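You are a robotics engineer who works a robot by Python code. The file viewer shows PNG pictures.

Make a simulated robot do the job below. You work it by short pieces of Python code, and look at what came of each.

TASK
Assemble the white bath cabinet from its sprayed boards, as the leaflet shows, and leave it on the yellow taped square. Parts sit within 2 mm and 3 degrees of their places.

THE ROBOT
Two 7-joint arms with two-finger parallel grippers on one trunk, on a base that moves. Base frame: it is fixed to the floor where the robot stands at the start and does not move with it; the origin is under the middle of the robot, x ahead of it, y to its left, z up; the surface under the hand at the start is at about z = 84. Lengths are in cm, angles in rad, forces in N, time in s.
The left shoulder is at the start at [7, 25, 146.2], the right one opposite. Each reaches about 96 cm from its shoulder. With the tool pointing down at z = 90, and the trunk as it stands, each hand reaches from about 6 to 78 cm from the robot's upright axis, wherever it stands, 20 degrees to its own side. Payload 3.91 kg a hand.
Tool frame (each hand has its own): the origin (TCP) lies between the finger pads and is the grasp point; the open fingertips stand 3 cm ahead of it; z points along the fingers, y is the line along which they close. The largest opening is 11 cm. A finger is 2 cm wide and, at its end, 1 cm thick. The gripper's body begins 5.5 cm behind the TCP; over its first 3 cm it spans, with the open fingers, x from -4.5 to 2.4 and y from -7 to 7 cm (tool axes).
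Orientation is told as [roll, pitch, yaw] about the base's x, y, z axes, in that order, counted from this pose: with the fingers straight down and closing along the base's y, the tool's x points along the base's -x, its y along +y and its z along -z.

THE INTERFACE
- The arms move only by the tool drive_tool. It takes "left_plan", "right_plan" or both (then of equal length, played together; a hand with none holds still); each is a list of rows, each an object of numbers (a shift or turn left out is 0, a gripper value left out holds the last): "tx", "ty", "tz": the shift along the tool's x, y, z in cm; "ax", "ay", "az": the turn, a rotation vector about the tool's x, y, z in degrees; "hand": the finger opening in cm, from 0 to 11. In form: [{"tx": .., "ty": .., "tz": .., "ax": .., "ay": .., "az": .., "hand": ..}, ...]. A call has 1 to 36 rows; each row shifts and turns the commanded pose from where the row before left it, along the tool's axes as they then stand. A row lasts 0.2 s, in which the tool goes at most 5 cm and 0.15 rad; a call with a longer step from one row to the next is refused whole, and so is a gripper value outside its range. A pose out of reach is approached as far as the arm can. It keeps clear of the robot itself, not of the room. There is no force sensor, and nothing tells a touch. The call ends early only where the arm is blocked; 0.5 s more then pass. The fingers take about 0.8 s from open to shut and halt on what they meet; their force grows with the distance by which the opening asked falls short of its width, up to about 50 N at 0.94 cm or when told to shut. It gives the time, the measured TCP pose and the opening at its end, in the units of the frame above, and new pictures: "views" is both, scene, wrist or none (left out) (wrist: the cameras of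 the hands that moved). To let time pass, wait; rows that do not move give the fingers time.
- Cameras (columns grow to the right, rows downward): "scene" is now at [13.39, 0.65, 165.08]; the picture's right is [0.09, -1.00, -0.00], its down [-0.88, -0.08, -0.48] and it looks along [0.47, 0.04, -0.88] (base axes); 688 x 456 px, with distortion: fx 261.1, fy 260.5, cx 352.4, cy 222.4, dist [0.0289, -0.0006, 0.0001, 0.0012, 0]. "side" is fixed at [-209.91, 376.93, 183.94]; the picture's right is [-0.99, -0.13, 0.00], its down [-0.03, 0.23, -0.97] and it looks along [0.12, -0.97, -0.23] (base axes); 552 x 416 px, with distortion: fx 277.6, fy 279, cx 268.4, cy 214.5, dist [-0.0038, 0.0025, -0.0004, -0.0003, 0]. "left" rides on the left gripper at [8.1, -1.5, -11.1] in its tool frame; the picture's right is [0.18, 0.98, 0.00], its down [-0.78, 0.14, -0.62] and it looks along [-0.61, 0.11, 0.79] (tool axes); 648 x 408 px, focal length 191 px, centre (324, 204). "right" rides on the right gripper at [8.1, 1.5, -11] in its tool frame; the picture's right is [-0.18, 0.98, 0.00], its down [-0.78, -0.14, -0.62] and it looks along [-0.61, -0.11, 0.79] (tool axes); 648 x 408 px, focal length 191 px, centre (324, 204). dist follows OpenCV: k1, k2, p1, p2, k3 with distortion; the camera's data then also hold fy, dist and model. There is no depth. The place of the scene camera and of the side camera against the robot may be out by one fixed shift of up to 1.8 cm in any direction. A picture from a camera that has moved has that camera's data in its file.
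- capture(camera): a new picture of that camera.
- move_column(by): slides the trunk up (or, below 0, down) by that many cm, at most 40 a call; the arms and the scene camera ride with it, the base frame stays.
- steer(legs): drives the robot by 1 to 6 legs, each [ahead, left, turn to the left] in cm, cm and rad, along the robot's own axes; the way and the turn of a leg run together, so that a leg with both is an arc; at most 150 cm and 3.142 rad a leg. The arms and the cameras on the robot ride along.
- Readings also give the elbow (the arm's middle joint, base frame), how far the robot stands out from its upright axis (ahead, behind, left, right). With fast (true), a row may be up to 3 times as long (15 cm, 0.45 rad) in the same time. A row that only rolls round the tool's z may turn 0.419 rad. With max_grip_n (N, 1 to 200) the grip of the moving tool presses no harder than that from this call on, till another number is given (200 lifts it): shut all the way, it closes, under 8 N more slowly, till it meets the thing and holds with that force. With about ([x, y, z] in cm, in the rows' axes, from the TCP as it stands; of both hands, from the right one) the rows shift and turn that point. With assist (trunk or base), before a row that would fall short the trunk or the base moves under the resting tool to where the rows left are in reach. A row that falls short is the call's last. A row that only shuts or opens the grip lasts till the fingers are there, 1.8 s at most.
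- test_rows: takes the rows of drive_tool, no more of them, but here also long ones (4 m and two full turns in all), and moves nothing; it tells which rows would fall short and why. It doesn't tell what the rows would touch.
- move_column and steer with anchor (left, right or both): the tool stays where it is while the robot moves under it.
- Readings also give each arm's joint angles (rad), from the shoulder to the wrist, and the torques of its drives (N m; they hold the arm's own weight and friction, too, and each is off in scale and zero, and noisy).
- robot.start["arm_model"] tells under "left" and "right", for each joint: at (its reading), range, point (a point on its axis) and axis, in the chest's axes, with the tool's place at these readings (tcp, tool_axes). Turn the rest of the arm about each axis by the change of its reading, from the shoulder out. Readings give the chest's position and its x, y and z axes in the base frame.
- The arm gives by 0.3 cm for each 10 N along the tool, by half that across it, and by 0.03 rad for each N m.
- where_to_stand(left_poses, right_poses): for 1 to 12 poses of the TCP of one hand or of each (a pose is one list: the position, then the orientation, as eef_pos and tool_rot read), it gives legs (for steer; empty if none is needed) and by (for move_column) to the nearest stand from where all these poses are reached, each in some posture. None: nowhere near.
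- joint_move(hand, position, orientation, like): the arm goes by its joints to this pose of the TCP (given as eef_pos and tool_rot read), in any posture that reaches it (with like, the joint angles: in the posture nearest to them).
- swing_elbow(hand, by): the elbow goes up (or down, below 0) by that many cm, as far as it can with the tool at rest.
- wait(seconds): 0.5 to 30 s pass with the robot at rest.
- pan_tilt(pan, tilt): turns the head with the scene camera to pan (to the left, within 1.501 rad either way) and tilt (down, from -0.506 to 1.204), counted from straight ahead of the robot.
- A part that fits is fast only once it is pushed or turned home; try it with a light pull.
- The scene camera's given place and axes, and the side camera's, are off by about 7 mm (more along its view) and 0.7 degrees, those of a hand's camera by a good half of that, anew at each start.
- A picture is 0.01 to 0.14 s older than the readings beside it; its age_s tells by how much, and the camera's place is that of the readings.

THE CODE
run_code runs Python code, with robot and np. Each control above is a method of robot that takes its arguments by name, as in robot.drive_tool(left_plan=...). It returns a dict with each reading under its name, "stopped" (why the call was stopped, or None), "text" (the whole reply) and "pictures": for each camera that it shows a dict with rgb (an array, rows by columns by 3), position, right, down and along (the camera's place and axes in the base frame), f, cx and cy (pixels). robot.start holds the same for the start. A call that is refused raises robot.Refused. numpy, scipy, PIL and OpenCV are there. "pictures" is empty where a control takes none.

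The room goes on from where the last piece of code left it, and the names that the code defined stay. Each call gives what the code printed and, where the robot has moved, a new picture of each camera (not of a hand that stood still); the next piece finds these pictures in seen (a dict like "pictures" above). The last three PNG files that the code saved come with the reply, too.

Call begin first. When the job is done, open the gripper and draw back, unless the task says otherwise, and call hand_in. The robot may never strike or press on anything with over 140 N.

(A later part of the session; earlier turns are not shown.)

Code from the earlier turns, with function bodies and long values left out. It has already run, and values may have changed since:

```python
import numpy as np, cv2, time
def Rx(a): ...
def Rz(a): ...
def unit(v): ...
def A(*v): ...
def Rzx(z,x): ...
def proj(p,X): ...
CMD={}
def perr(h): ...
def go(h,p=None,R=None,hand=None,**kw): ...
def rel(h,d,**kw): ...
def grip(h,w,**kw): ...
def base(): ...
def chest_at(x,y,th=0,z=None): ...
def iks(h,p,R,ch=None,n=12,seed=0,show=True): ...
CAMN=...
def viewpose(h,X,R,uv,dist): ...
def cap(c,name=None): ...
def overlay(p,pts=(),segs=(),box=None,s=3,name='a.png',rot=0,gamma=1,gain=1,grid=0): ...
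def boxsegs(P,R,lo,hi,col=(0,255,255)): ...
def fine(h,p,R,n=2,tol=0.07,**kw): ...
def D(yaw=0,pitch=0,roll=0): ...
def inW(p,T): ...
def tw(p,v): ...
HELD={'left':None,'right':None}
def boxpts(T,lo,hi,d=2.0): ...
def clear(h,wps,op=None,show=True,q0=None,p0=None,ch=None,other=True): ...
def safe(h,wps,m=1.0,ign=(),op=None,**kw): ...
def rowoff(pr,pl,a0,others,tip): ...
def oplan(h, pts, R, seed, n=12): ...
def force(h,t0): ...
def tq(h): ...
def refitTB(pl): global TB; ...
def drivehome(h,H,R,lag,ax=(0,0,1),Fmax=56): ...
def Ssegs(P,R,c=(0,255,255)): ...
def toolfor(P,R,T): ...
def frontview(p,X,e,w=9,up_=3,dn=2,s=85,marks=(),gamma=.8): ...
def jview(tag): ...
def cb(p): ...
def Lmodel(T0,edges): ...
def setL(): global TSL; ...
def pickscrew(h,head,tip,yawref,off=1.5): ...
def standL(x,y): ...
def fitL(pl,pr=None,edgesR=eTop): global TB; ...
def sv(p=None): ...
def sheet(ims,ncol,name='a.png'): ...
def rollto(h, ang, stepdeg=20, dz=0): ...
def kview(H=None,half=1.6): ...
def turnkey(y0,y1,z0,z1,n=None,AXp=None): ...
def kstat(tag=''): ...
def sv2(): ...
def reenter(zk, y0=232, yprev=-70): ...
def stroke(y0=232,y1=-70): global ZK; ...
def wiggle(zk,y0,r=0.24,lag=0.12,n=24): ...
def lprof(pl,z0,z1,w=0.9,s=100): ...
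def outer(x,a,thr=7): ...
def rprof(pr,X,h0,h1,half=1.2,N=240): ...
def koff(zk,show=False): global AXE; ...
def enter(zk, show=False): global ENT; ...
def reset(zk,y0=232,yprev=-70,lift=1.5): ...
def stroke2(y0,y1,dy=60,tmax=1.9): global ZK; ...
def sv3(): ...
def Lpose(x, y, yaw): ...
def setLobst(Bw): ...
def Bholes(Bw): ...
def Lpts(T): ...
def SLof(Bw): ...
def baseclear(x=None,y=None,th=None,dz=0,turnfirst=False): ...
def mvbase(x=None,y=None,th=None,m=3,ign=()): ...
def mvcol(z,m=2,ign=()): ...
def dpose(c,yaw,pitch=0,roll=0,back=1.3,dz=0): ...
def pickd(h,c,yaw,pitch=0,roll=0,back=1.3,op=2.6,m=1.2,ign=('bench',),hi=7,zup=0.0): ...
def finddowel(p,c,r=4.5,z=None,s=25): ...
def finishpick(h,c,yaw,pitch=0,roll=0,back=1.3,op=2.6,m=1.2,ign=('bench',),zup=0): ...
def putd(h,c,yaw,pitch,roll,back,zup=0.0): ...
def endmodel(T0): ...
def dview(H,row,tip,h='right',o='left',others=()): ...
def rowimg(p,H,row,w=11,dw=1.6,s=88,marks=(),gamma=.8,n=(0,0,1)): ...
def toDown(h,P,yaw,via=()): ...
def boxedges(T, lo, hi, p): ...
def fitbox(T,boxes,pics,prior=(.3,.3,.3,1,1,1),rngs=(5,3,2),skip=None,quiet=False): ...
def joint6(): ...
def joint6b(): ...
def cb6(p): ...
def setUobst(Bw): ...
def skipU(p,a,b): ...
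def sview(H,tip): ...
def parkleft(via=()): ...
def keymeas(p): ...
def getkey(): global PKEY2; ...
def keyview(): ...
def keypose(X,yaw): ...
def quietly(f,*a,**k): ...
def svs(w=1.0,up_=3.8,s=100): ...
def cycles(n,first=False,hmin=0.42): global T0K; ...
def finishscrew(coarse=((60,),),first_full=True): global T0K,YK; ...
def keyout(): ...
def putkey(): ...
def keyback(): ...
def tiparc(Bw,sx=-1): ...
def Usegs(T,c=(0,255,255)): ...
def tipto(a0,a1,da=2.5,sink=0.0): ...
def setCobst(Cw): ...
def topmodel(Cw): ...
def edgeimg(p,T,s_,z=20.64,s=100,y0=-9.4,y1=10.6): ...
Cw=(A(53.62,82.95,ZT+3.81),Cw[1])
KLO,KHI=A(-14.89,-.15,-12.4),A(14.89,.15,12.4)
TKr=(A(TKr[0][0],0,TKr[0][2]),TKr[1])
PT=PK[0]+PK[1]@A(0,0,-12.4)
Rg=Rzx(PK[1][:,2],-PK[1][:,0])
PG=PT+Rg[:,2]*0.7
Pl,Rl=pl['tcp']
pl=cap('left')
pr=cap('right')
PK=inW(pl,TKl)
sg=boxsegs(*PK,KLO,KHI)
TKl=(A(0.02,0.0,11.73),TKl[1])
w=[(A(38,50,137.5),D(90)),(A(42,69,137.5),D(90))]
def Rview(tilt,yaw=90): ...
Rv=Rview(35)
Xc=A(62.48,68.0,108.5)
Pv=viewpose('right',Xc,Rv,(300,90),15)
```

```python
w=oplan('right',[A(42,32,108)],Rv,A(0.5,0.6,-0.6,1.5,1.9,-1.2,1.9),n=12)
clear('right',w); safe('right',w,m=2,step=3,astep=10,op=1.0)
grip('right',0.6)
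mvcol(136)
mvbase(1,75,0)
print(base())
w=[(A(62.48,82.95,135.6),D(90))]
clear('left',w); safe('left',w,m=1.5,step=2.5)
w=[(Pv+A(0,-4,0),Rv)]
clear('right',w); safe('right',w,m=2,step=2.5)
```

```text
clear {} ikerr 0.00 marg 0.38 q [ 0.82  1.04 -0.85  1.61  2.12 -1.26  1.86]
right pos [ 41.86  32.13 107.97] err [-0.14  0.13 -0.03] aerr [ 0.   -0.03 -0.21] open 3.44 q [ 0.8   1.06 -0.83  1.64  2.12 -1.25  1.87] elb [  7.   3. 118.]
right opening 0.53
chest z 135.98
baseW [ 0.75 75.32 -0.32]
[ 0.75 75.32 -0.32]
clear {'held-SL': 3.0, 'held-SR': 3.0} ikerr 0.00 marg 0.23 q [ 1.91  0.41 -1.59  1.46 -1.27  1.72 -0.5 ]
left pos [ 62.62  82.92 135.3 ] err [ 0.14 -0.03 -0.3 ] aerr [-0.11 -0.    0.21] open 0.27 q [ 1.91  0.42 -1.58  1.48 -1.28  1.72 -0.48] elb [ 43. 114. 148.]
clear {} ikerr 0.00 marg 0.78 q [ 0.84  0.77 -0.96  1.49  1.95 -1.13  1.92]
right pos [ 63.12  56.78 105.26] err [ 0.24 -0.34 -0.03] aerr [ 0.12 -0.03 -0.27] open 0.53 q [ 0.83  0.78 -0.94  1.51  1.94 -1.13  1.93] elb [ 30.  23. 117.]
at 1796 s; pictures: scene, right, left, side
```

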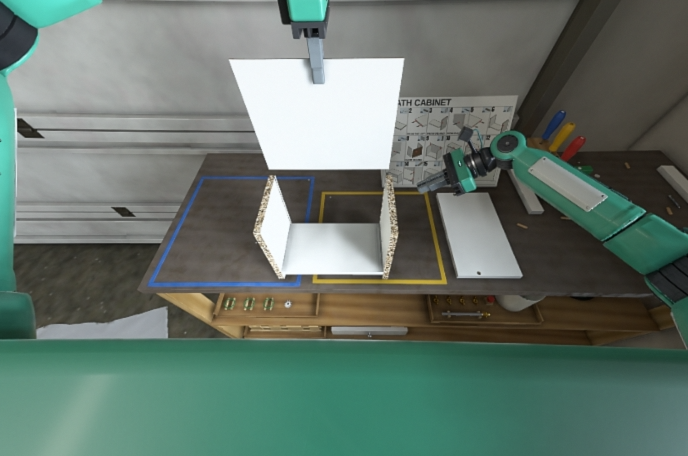

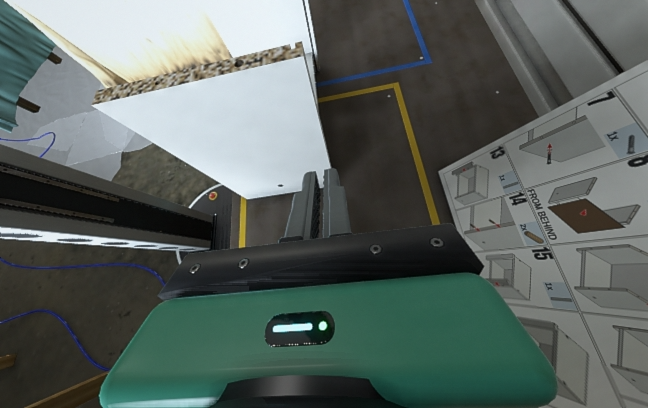

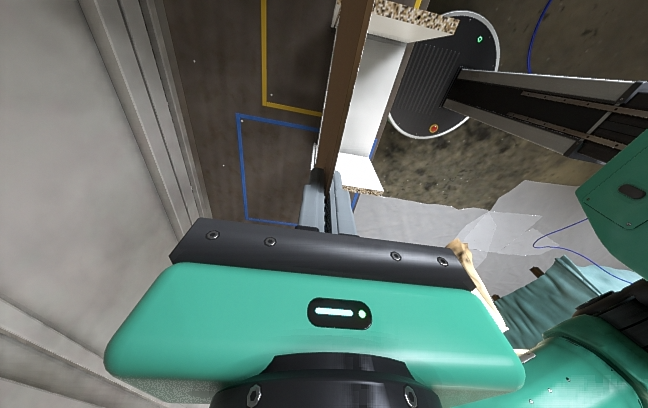

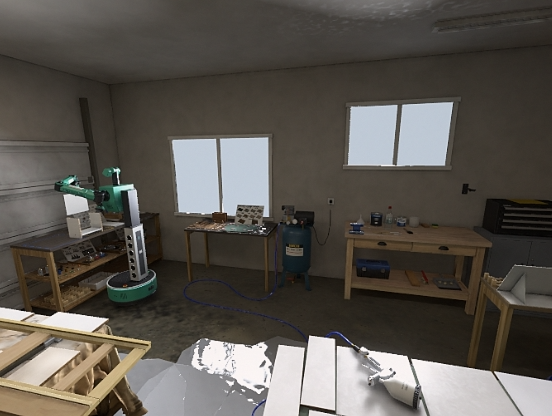

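```python
Rv=Rview(14)
def camat(h,C,R): return np.array(C,float)-R@CAMN[h][0]
Pv=camat('right',A(61.3,49.5,113.0),Rv); print(Pv)
w=[(Pv,Rv)]; clear('right',w); safe('right',w,m=1.5,step=2)
fine('left',A(62.48,82.95,133.9),D(90),step=1)
pl=cap('left'); pr=cap('right'); PK=inW(pl,TKl); print(PK)
def grsegs(Cw,c=(255,0,0)):
    out=[]; P,R=Cw
    for s in(-1,1):
        q=[(14.4*s,9.6-0.93,20.64),(14.94*s,9.6-0.93,20.64),(14.94*s,9.6-0.55,20.64),(14.4*s,9.6-0.55,20.64)]
        q=[P+R@A(*v) for v in q]; out+=[(q[i],q[i+1],c) for i in range(3)]
        out+=[(q[i],q[i]-A(0,0,6),c) for i in(0,3)]
    return out
sg=boxsegs(*PK,KLO,KHI)+Usegs(Cw,(255,255,0))+grsegs(Cw)
sheet([overlay(pr,segs=sg,box=(200,0,400,180),s=5,name=None),overlay(pr,box=(200,0,400,180),s=5,name=None)],2,'a.png')
```

```text
[ 59.8   58.21 102.48]
clear {'SR': 5.6} ikerr 0.00 marg 0.63 q [ 0.59  0.72 -0.79  1.44  2.23 -1.11  1.61]
right pos [ 59.87  58.19 102.54] err [ 0.07 -0.03  0.06] aerr [-0.02  0.18 -0.36] open 0.53 q [ 0.59  0.73 -0.79  1.46  2.24 -1.09  1.62] elb [ 26.  25. 111.]
left fine [ 62.5   82.87 134.03] e [ 0.02 -0.08  0.13] [ 0.01 -0.17 -0.15]
(array([ 62.53,  82.85, 122.3 ]), array([[ 0.  ,  1.  ,  0.01],
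       [ 1.  , -0.  , -0.  ],
       [-0.  ,  0.01, -1.  ]]))
sheet scaled 0.995
at 1799 s; pictures: scene, right, left, side, a.png
```

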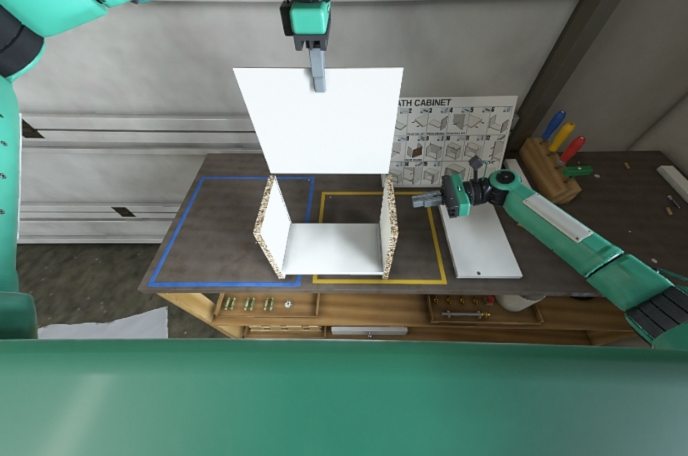

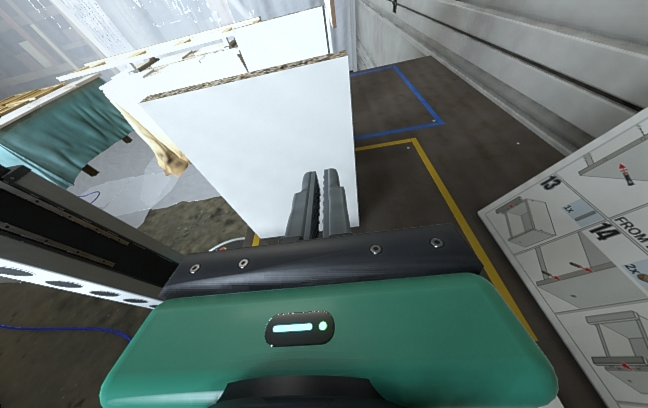

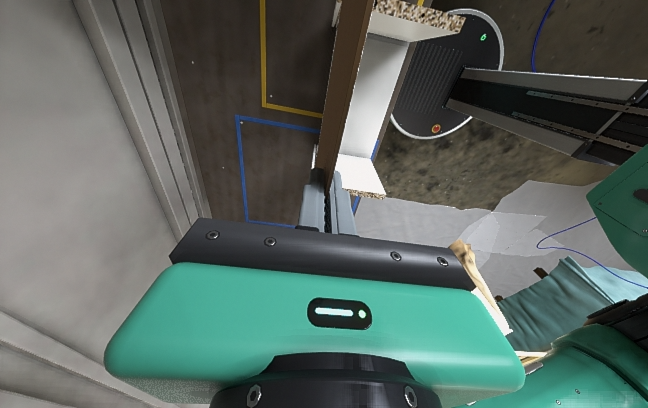

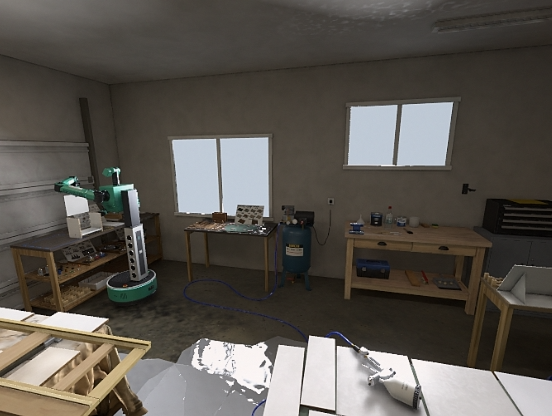

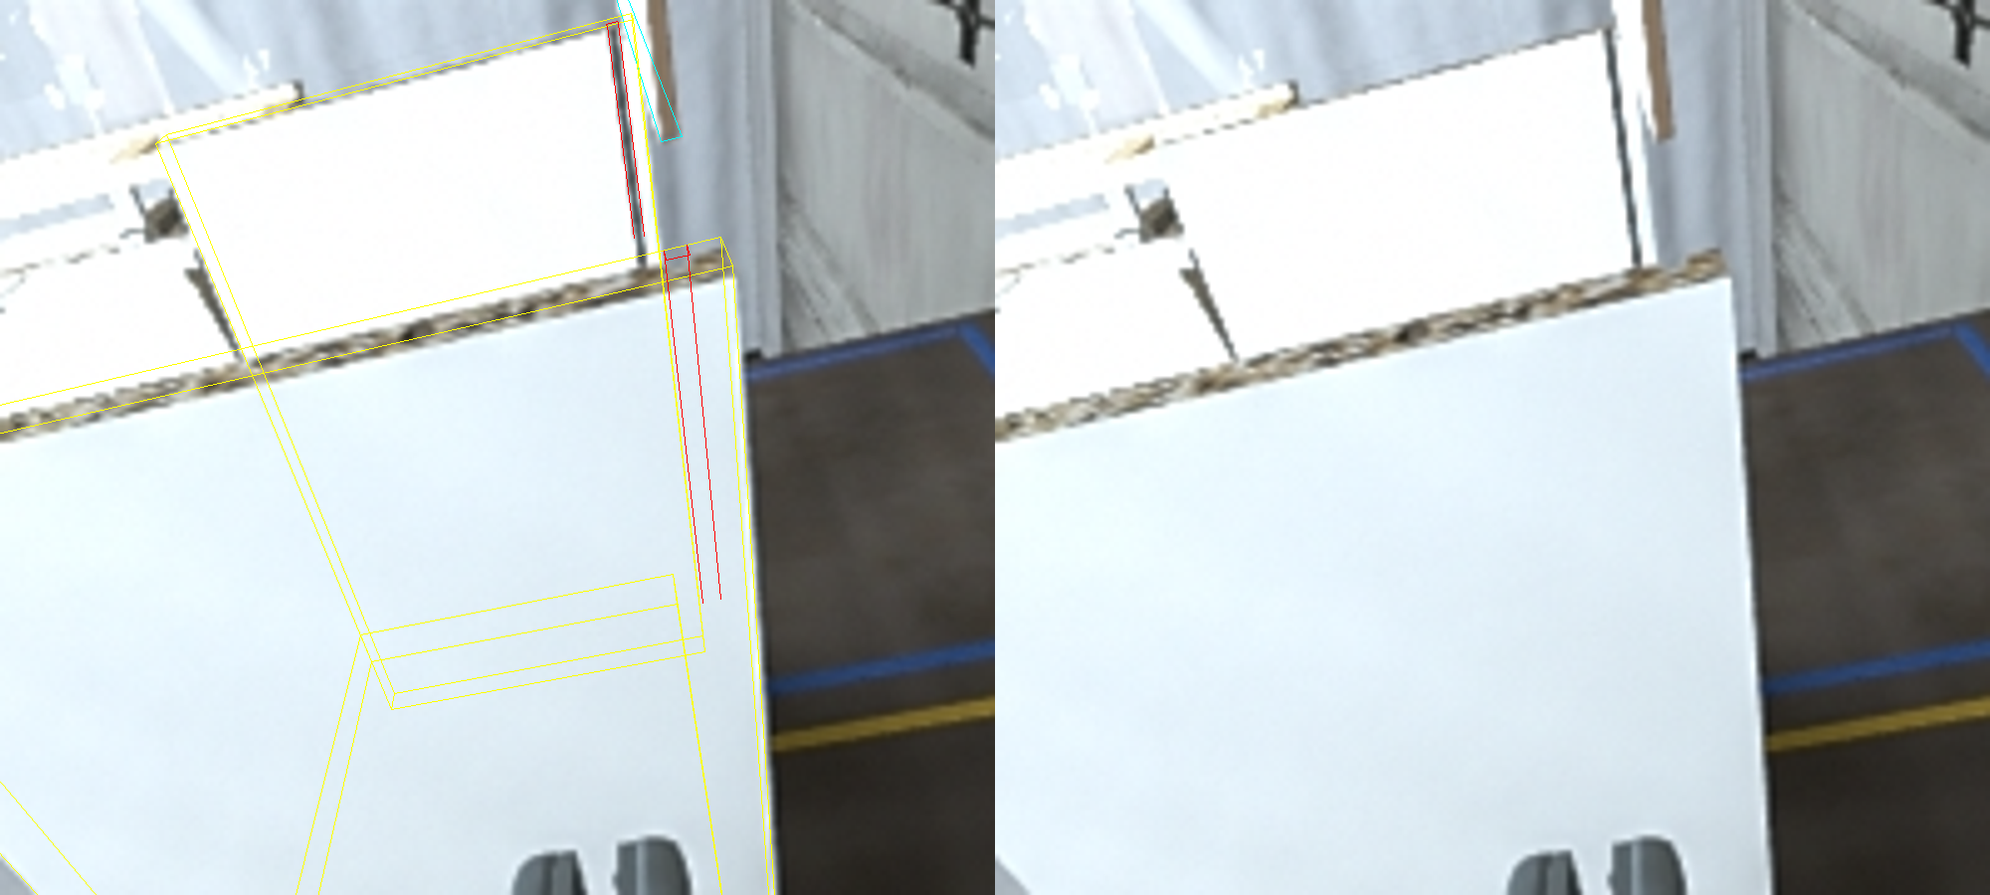

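```python
Rv=Rview(22)
Pv=camat('right',A(62.1,54.3,114.3),Rv); print(Pv)
w=[(Pv,Rv)]; clear('right',w); safe('right',w,m=1.2,step=2)
def panelpose(cR,tilt=0,yaw=0):
    # cR: the right bottom corner (mid thickness); tilt>0 lifts the left corner
    Rp=Rz(yaw)@Rx(tilt)@np.c_[[0,1,0],[1,0,0],[0,0,-1]]
    Pc=np.array(cR,float)-Rp@A(-14.89,0,12.4)
    return toolfor(Pc,Rp,TKl)
def corners(p):
    P,R=inW(p,TKl); return P+R@A(-14.89,0,12.4),P+R@A(14.89,0,12.4)
Pq,Rq=panelpose(A(62.48,68.3,108.9),1.5); print(Pq,Rq)
fine('left',Pq,Rq,step=0.6)
def kview2(name='a.png'):
    pl=cap('left'); pr=cap('right'); PK=inW(pl,TKl); print('corners',*corners(pl))
    sg=boxsegs(*PK,KLO,KHI)+Usegs(Cw,(255,255,0))+grsegs(Cw)
    c=proj(pr,A(62.48,68.2,108.5)); c=np.ravel(c); b=(int(c[0]-40),max(0,int(c[1]-75)),int(c[0]+30),int(c[1]+20))
    sheet([overlay(pr,segs=sg,box=b,s=11,name=None),overlay(pr,box=b,s=11,name=None)],2,name); return pl,pr
pl,pr=kview2()
```

```text
[ 60.6   61.46 102.67]
clear {'SR': 2.3} ikerr 0.00 marg 0.70 q [ 0.69  0.7  -0.89  1.48  2.09 -1.04  1.76]
right pos [ 60.65  61.54 102.71] err [0.05 0.08 0.04] aerr [ 0.18  0.04 -0.11] open 0.53 q [ 0.68  0.71 -0.89  1.5   2.08 -1.03  1.77] elb [ 28.  25. 112.]
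[ 62.52  82.57 133.41] [[ 0.   -1.   -0.  ]
 [-1.   -0.    0.03]
 [-0.03  0.   -1.  ]]
left fine [ 62.68  82.54 133.29] e [ 0.16 -0.03 -0.12] [-0.15 -0.   -0.19]
corners [ 62.59  68.21 108.81] [ 62.69  97.98 109.51]
at 1802 s; pictures: scene, right, left, side, a.png
```

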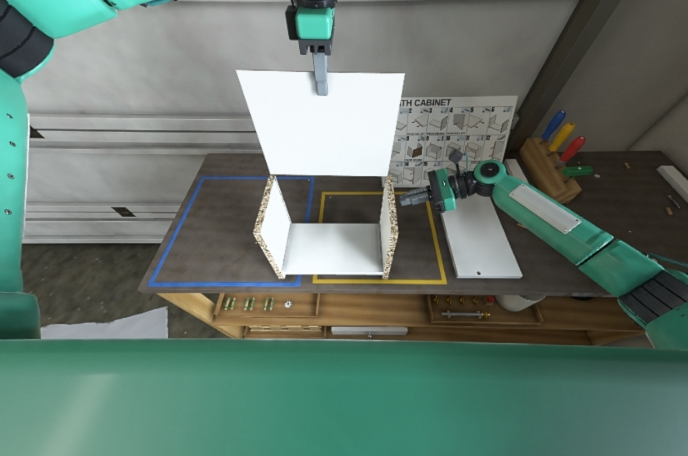

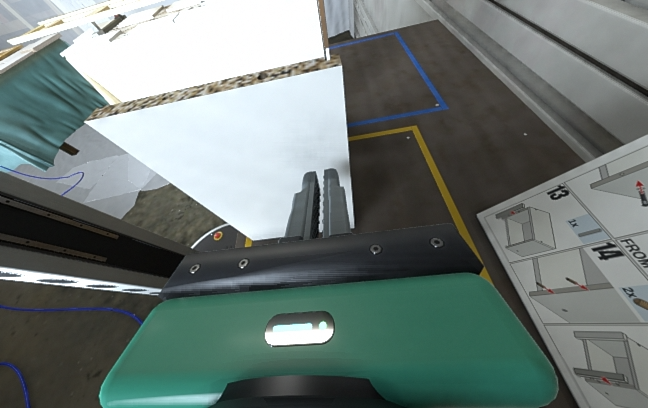

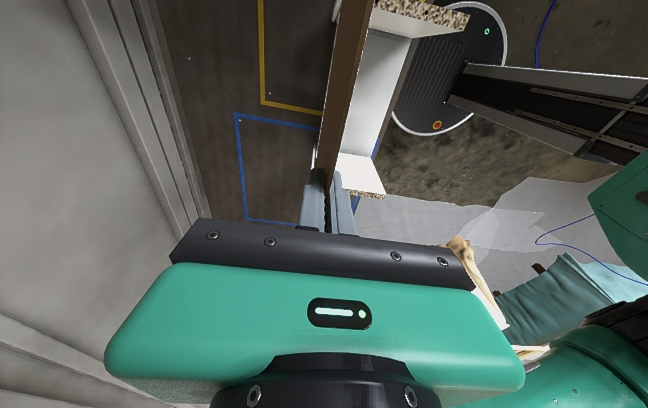

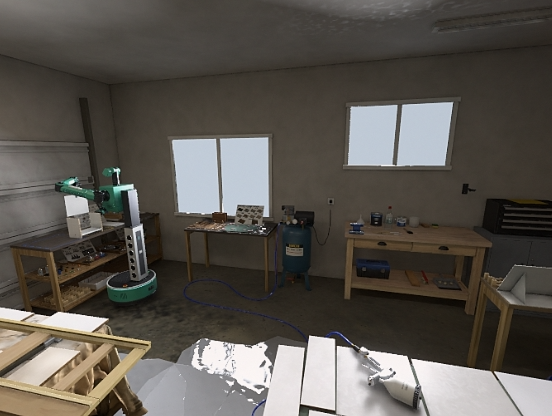

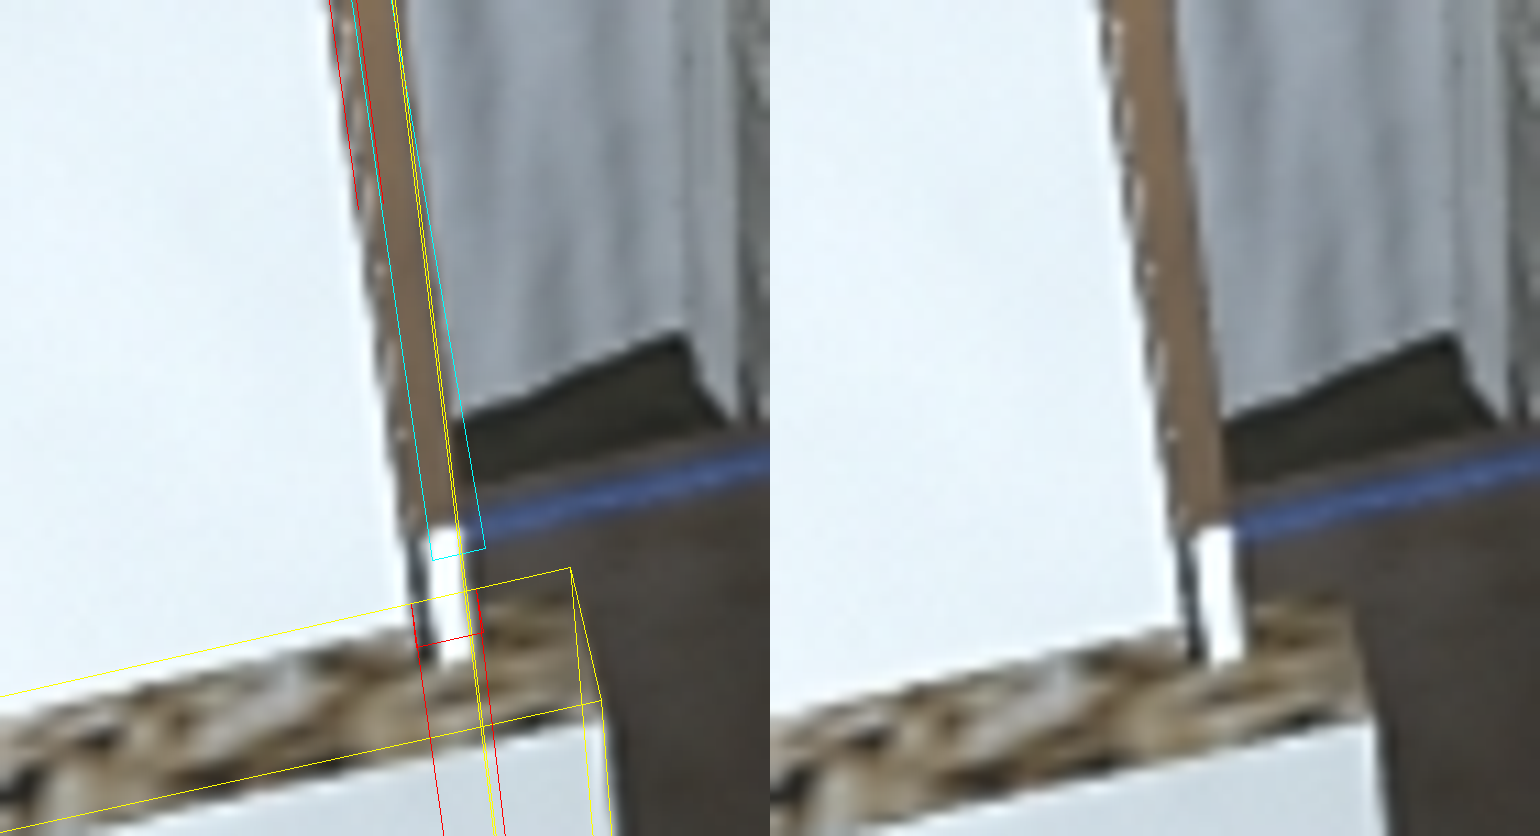

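```python
ims=[]; t0=tq('left')
c=np.ravel(proj(pr,A(62.48,68.2,108.5))); bx=(int(c[0]-20),int(c[1]-30),int(c[0]+20),int(c[1]+14))
for k in range(3):
    rel('left',(0,0,-0.32),step=0.16,quiet=True); pl=cap('left'); pr=cap('right')
    print(*corners(pl),force('left',t0),perr('left'))
    ims.append(overlay(pr,box=bx,s=14,name=None))
sheet(ims,3,'a.png')
```

```text
[ 62.52  68.25 108.61] [ 62.63  98.02 109.29] [-2.97  3.03  0.08] (array([ 0.14, -0.12, -0.04]), array([-0.28, -0.08, -0.26]))
[ 62.51  68.19 108.19] [ 62.59  97.96 108.84] [-1.81  1.71 -0.07] (array([-0.06, -0.1 , -0.1 ]), array([-0.22, -0.14, -0.09]))
[ 62.44  68.2  108.  ] [ 62.5   97.97 108.67] [-2.58  2.63 -0.21] (array([ 0.04, -0.13,  0.03]), array([-0.22, -0.14, -0.09]))
at 1804 s; pictures: scene, left, side, a.png
```

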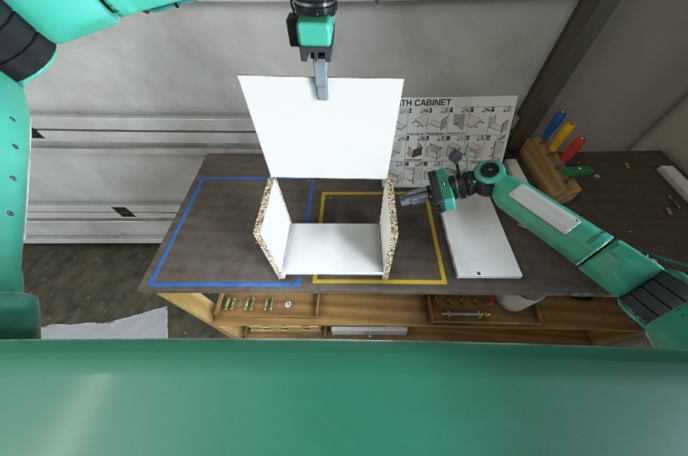

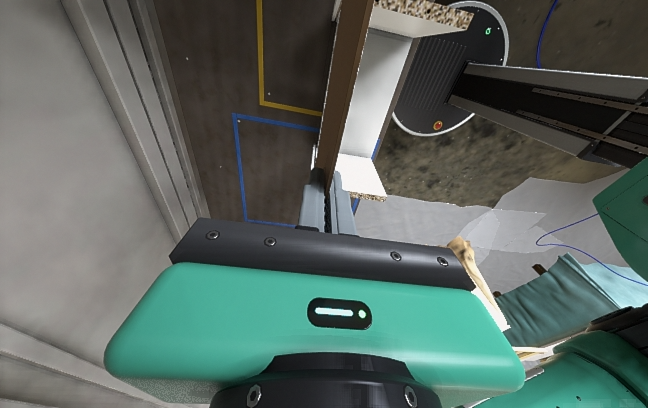

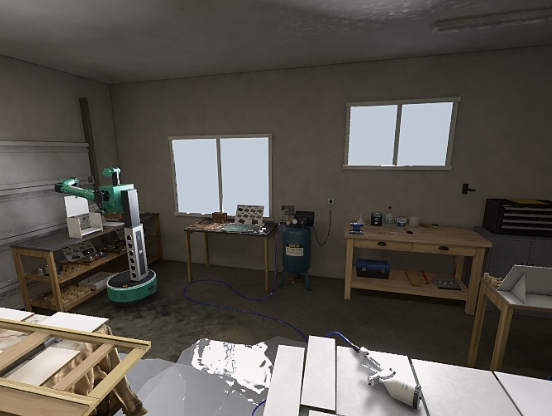

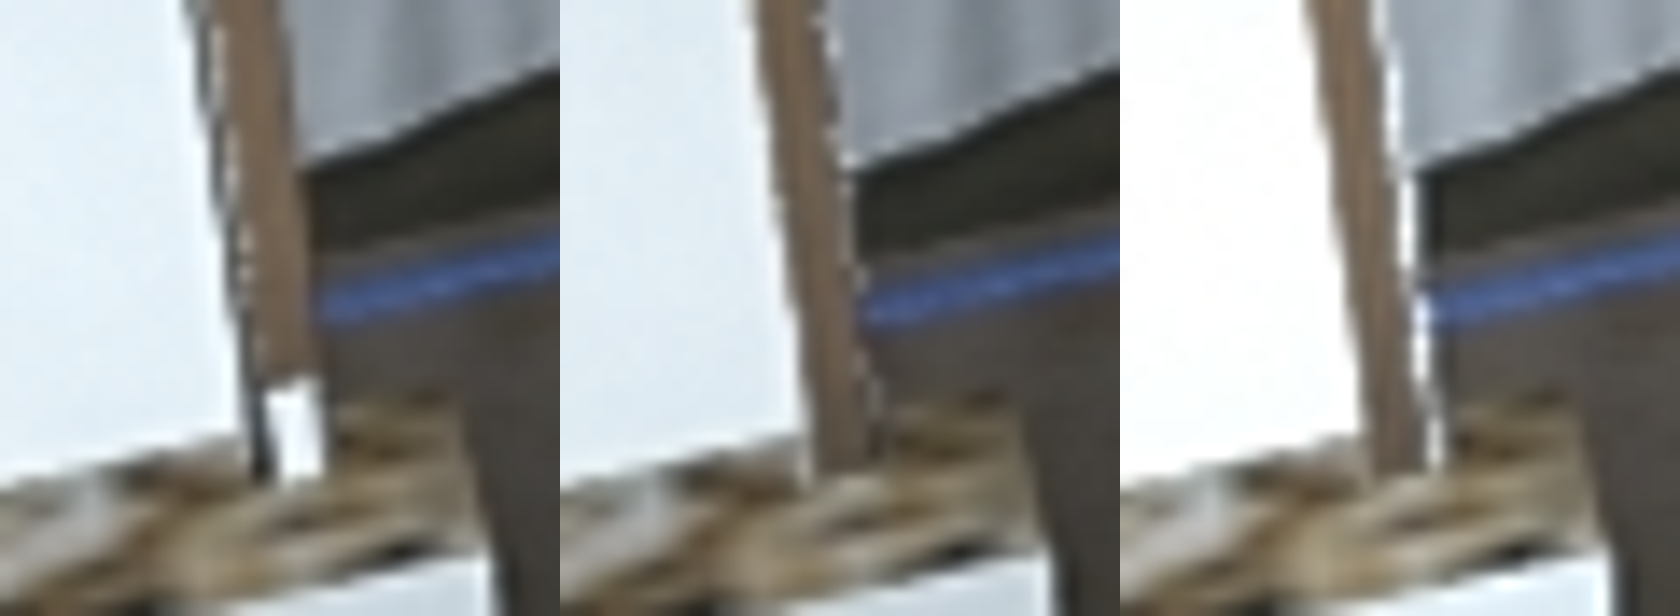

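```python
RPd=Rzx(A(0,1,0),A(0,0,-1))
print(np.round(Cw[1],4))
Rv=Rview(8); Pv=camat('right',A(59.6,53.0,111.0),Rv)
w=[(Pv+A(0,-1,0),Rv)]; clear('right',w); safe('right',w,m=1.2,step=2)
def kview3(name='a.png'):
    pl=cap('left'); pr=cap('right'); PK=inW(pl,TKl); print('corners',*corners(pl))
    sg=boxsegs(*PK,KLO,KHI)+Usegs(Cw,(255,255,0))+grsegs(Cw); ims=[]
    c=np.ravel(proj(pr,A(62.48,97.6,108.5))); b=(int(c[0]-14),max(0,int(c[1]-16)),int(c[0]+36),int(c[1]+30))
    sheet([overlay(pr,segs=sg,box=b,s=18,name=None,gamma=2),overlay(pr,box=b,s=18,name=None,gamma=2)],2,name); return pl,pr
pl,pr=kview3()
```

```text
[[-0.  1.  0.]
 [-1. -0.  0.]
 [ 0.  0.  1.]]
clear {'SR': 2.1} ikerr 0.00 marg 0.58 q [ 0.53  0.66 -0.77  1.46  2.28 -1.07  1.55]
right pos [ 58.13  61.79 101.49] err [0.03 0.02 0.04] aerr [-0.01 -0.09 -0.21] open 0.53 q [ 0.52  0.66 -0.76  1.48  2.27 -1.06  1.56] elb [ 24.  27. 109.]
corners [ 62.42  68.22 108.03] [ 62.48  97.99 108.7 ]
at 1805 s; pictures: scene, right, side, a.png
```

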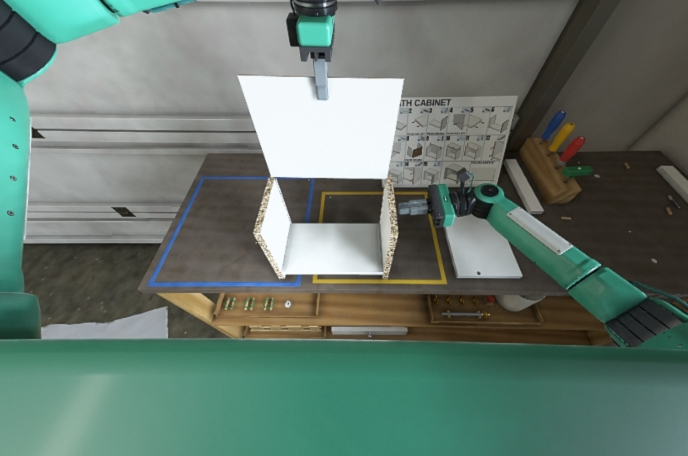

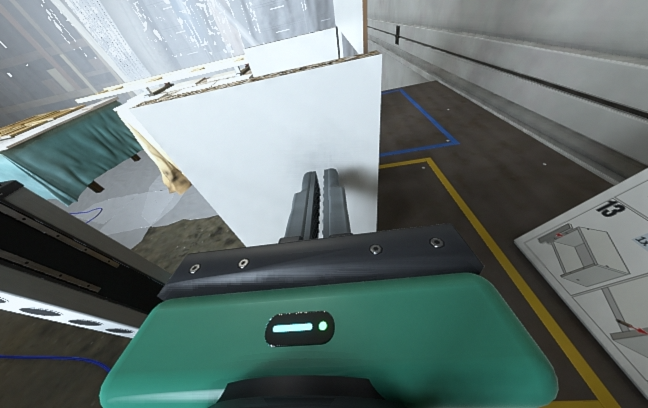

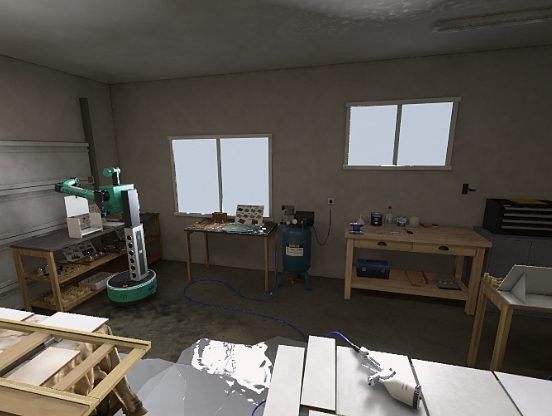

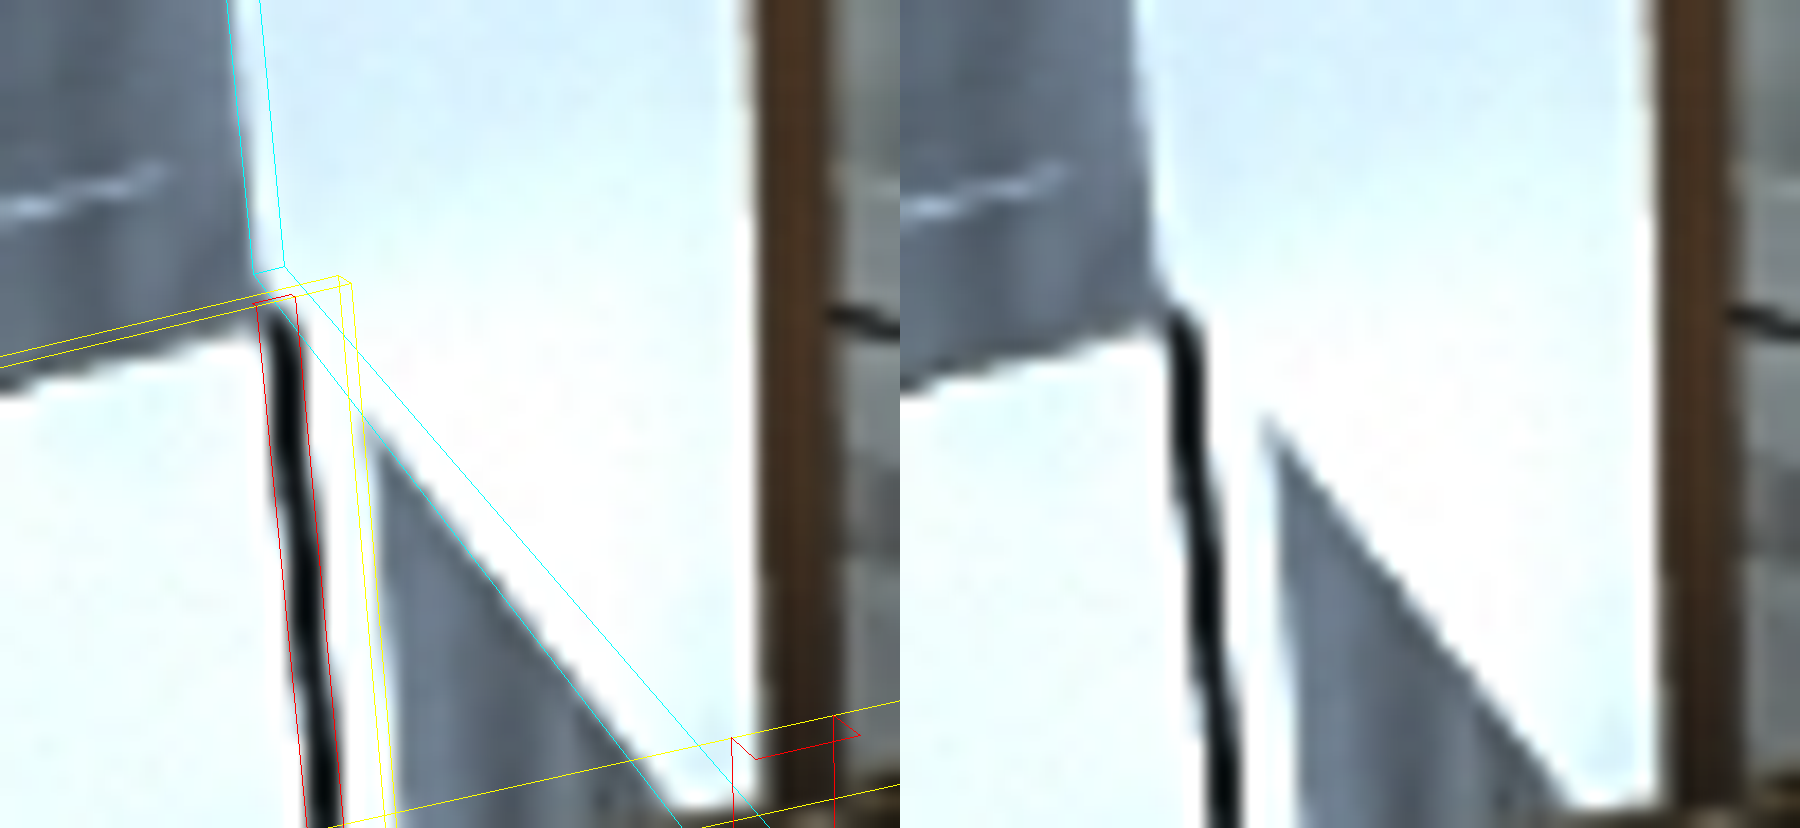

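```python
t0=tq('left')
rel('left',(0.07,-0.2,-0.1),step=0.1,quiet=True); pl=cap('left'); print(*corners(pl),force('left',t0),perr('left'))
def turnabout(h,X,Rd,d=(0,0,0),**kw):
    P,R=CMD[h]; return go(h,np.array(X)+Rd@(P-X)+np.array(d,float),Rd@R,**kw)
ims=[]
c=np.ravel(proj(pr,A(62.48,97.6,108.5))); bx=(int(c[0]-10),max(0,int(c[1]-10)),int(c[0]+36),int(c[1]+30))
for k in range(3):
    turnabout('left',corners(pl)[0],Rx(-0.45),step=0.1,astep=0.25,quiet=True); pl=cap('left'); pr=cap('right')
    print(*corners(pl),force('left',t0),perr('left'))
    ims.append(overlay(pr,box=bx,s=14,name=None,gamma=2))
sheet(ims,3,'a.png')
```

```text
[ 62.52  68.05 107.92] [ 62.65  97.82 108.61] [-0.36  0.76  0.08] (array([-0.03, -0.08, -0.02]), array([-0.16, -0.14, -0.26]))
[ 62.53  68.14 107.72] [ 62.66  97.91 108.38] [-1.64  1.92  0.83] (array([ 0.07, -0.07, -0.09]), array([ 0.17, -0.09, -0.26]))
[ 62.47  68.2  107.76] [ 62.55  97.97 108.31] [-0.2   0.92 -0.47] (array([-0.02, -0.13,  0.07]), array([ 0.45, -0.09, -0.09]))
[ 62.51  68.38 107.82] [ 62.59  98.16 108.4 ] [-0.41  2.23 -5.68] (array([-0.02, -0.2 ,  0.26]), array([ 0.9 ,  0.03, -0.09]))
at 1808 s; pictures: scene, side, a.png
```

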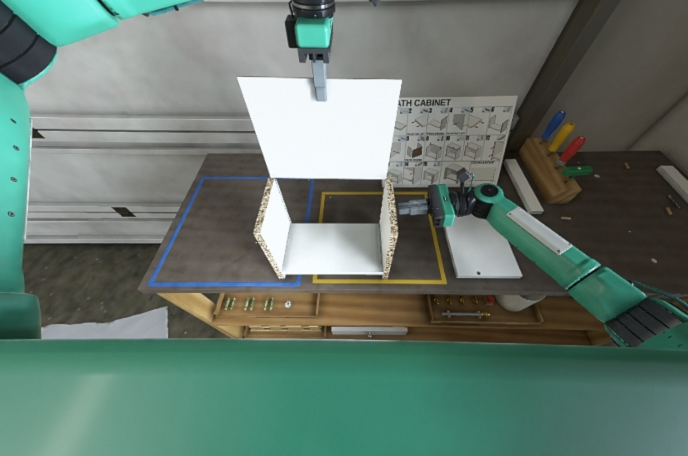

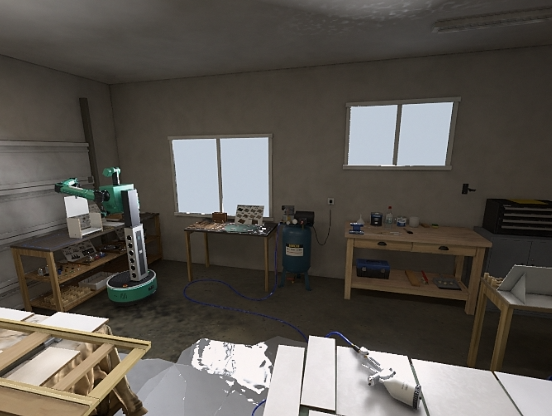

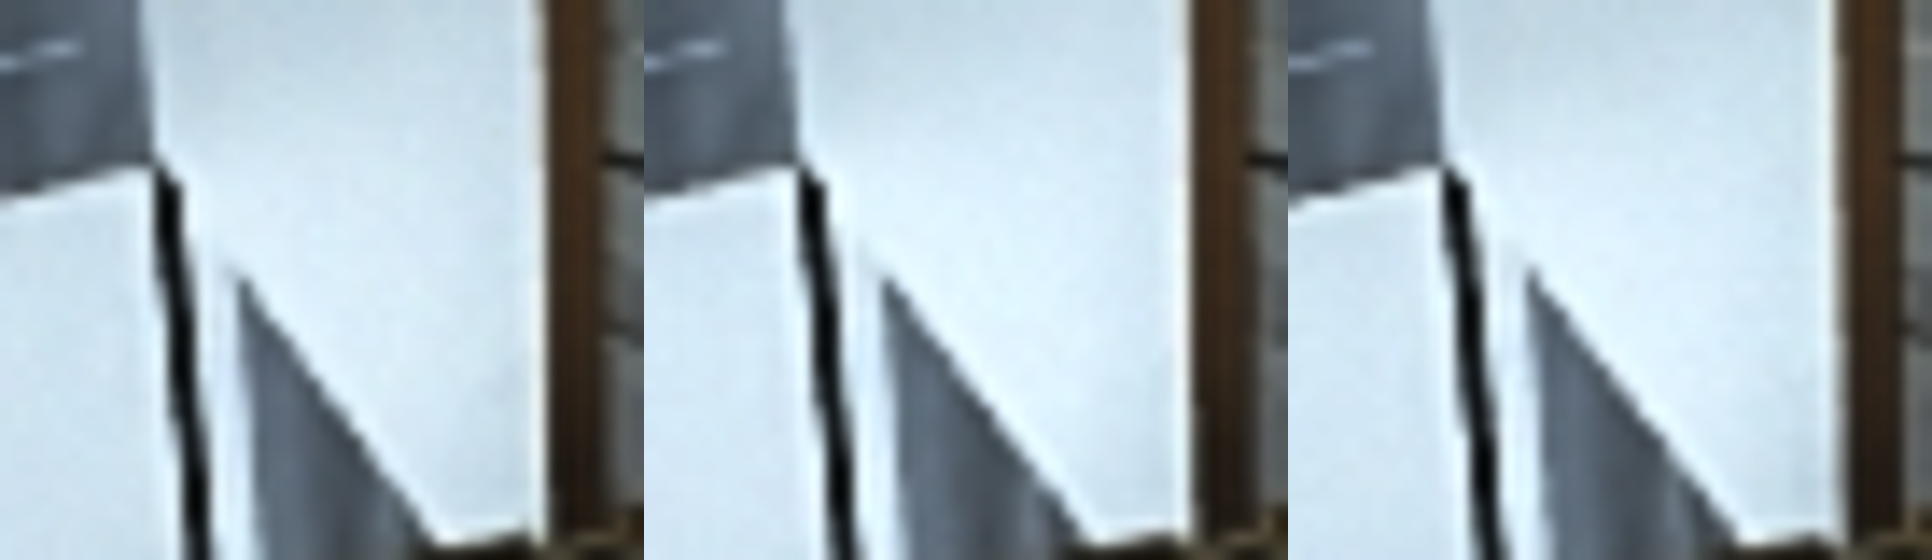

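```python
X0=A(62.5,68.05,107.9)
turnabout('left',X0,Rx(1.1),step=0.15,astep=0.4,quiet=True); pl=cap('left'); print(*corners(pl),force('left',t0),perr('left'))
for k in range(2):
    rel('left',(0,-0.15,0),step=0.1,quiet=True); pl=cap('left'); print(*corners(pl),force('left',t0),perr('left'))
ims=[]
for k in range(2):
    turnabout('left',X0,Rx(-0.4),step=0.1,astep=0.25,quiet=True); pl=cap('left'); pr=cap('right')
    print(*corners(pl),force('left',t0),perr('left'))
    ims.append(overlay(pr,box=bx,s=14,name=None,gamma=2))
sheet(ims,3,'a.png')
```

```text
[ 62.53  67.86 107.84] [ 62.61  97.63 108.48] [-3.77  3.54  1.69] (array([ 0.24, -0.25, -0.02]), array([ 0.03,  0.32, -0.14]))
[ 62.46  67.94 107.8 ] [ 62.51  97.71 108.51] [0.74 0.43 0.83] (array([ 0.07, -0.14, -0.03]), array([ 0.03,  0.2 , -0.14]))
[ 62.44  67.95 107.55] [ 62.47  97.72 108.49] [ 0.19 -0.41  1.11] (array([ 0.04, -0.09, -0.18]), array([ 0.49,  0.2 , -0.08]))
[ 62.41  67.92 107.51] [ 62.47  97.7  108.15] [-0.01 -0.78  0.82] (array([ 0.  , -0.11, -0.23]), array([ 0.31,  0.2 , -0.14]))
[ 62.47  67.94 107.63] [ 62.54  97.72 108.08] [-3.14 -1.54  1.14] (array([ 0.07, -0.06, -0.08]), array([ 0.43,  0.03, -0.14]))
at 1812 s; pictures: scene, left, side, a.png
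```

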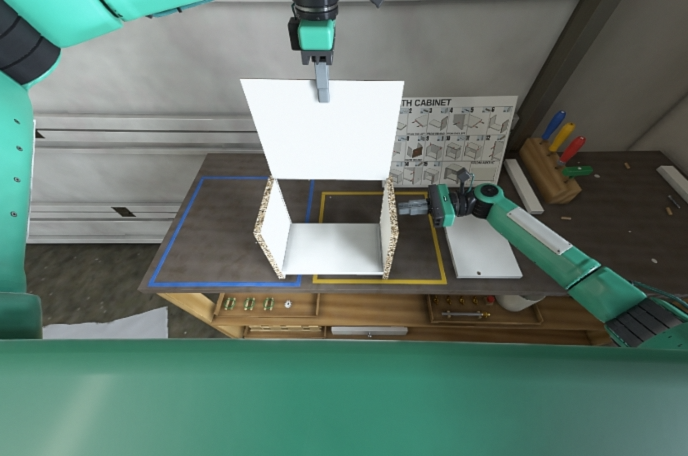

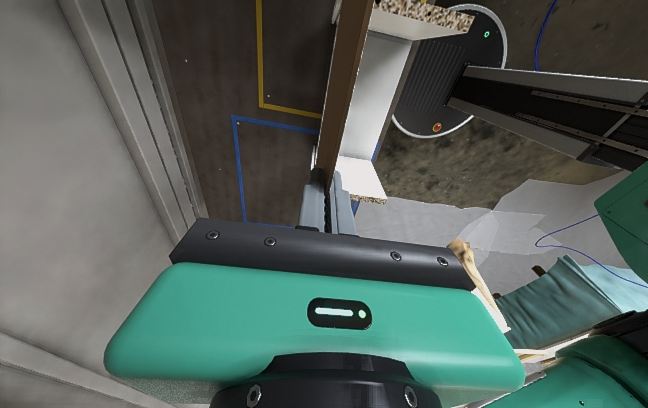

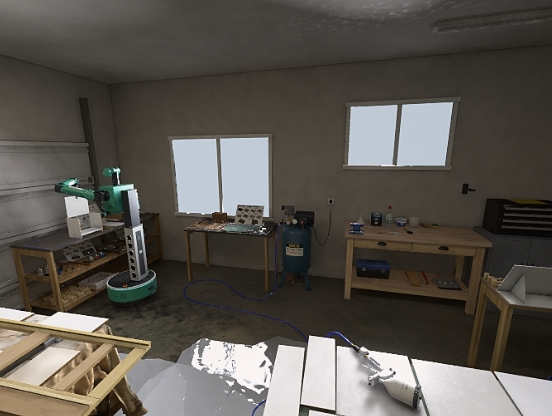

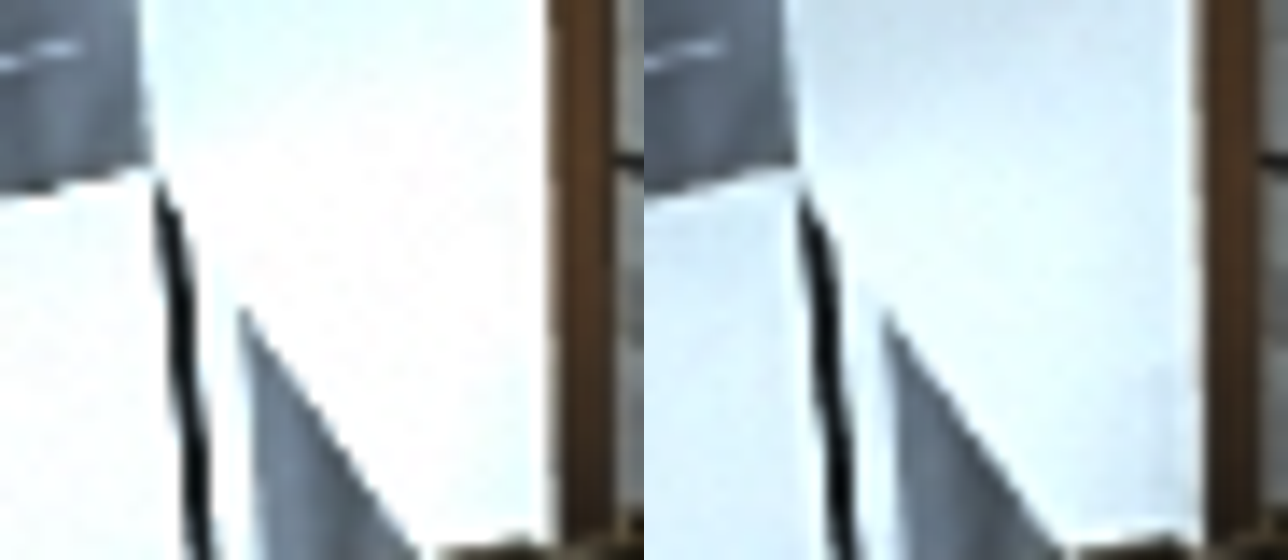

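```python
rel('left',(0,0,-0.6),step=0.2,quiet=True); pl=cap('left'); print(*corners(pl),force('left',t0),perr('left'))
Pq,Rq=panelpose(A(62.49,67.97,106.5),0,0)
go('left',Pq,Rq,step=0.2,astep=0.25,quiet=True); pl=cap('left'); print(*corners(pl),force('left',t0),perr('left'))
for k in range(5):
    rel('left',(0,0,-1.0),step=0.4,quiet=True); pl=cap('left'); F=force('left',t0); print(*corners(pl),F,perr('left'))
    if abs(F[2])>8: break
pr=cap('right'); overlay(pr,box=(280,0,420,100),s=8,name='a.png',gamma=2)
```

```text
[ 62.56  67.89 107.06] [ 62.6   97.66 107.48] [-3.23  1.1   1.27] (array([-0.01, -0.15, -0.23]), array([ 0.31, -0.26, -0.09]))
[ 62.48  67.83 106.35] [ 62.53  97.61 106.35] [-2.39  1.74  1.43] (array([ 0.07, -0.2 , -0.17]), array([-0.04,  0.09, -0.14]))
[ 62.48  67.89 105.38] [ 62.51  97.67 105.41] [-1.36 -0.04  2.43] (array([ 0.01, -0.16, -0.01]), array([ 0.08,  0.09, -0.14]))
[ 62.41  67.98 104.56] [ 62.48  97.76 104.56] [-2.86  1.19  1.51] (array([-0.08, -0.07,  0.  ]), array([-0.04, -0.03, -0.14]))
[ 62.56  67.94 103.49] [ 62.61  97.72 103.52] [-1.23  0.06  1.93] (array([ 0.08, -0.16, -0.01]), array([ 0.08,  0.14, -0.14]))
[ 62.42  67.87 102.4 ] [ 62.49  97.65 102.49] [-1.27  0.47  2.27] (array([ 0.08, -0.24, -0.09]), array([ 0.13, -0.14, -0.14]))
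[ 62.55  67.81 101.64] [ 62.62  97.59 101.58] [-3.47  1.32  2.26] (array([ 0.01, -0.13,  0.12]), array([-0.21, -0.09, -0.09]))
at 1819 s; pictures: scene, left, side, a.png
```

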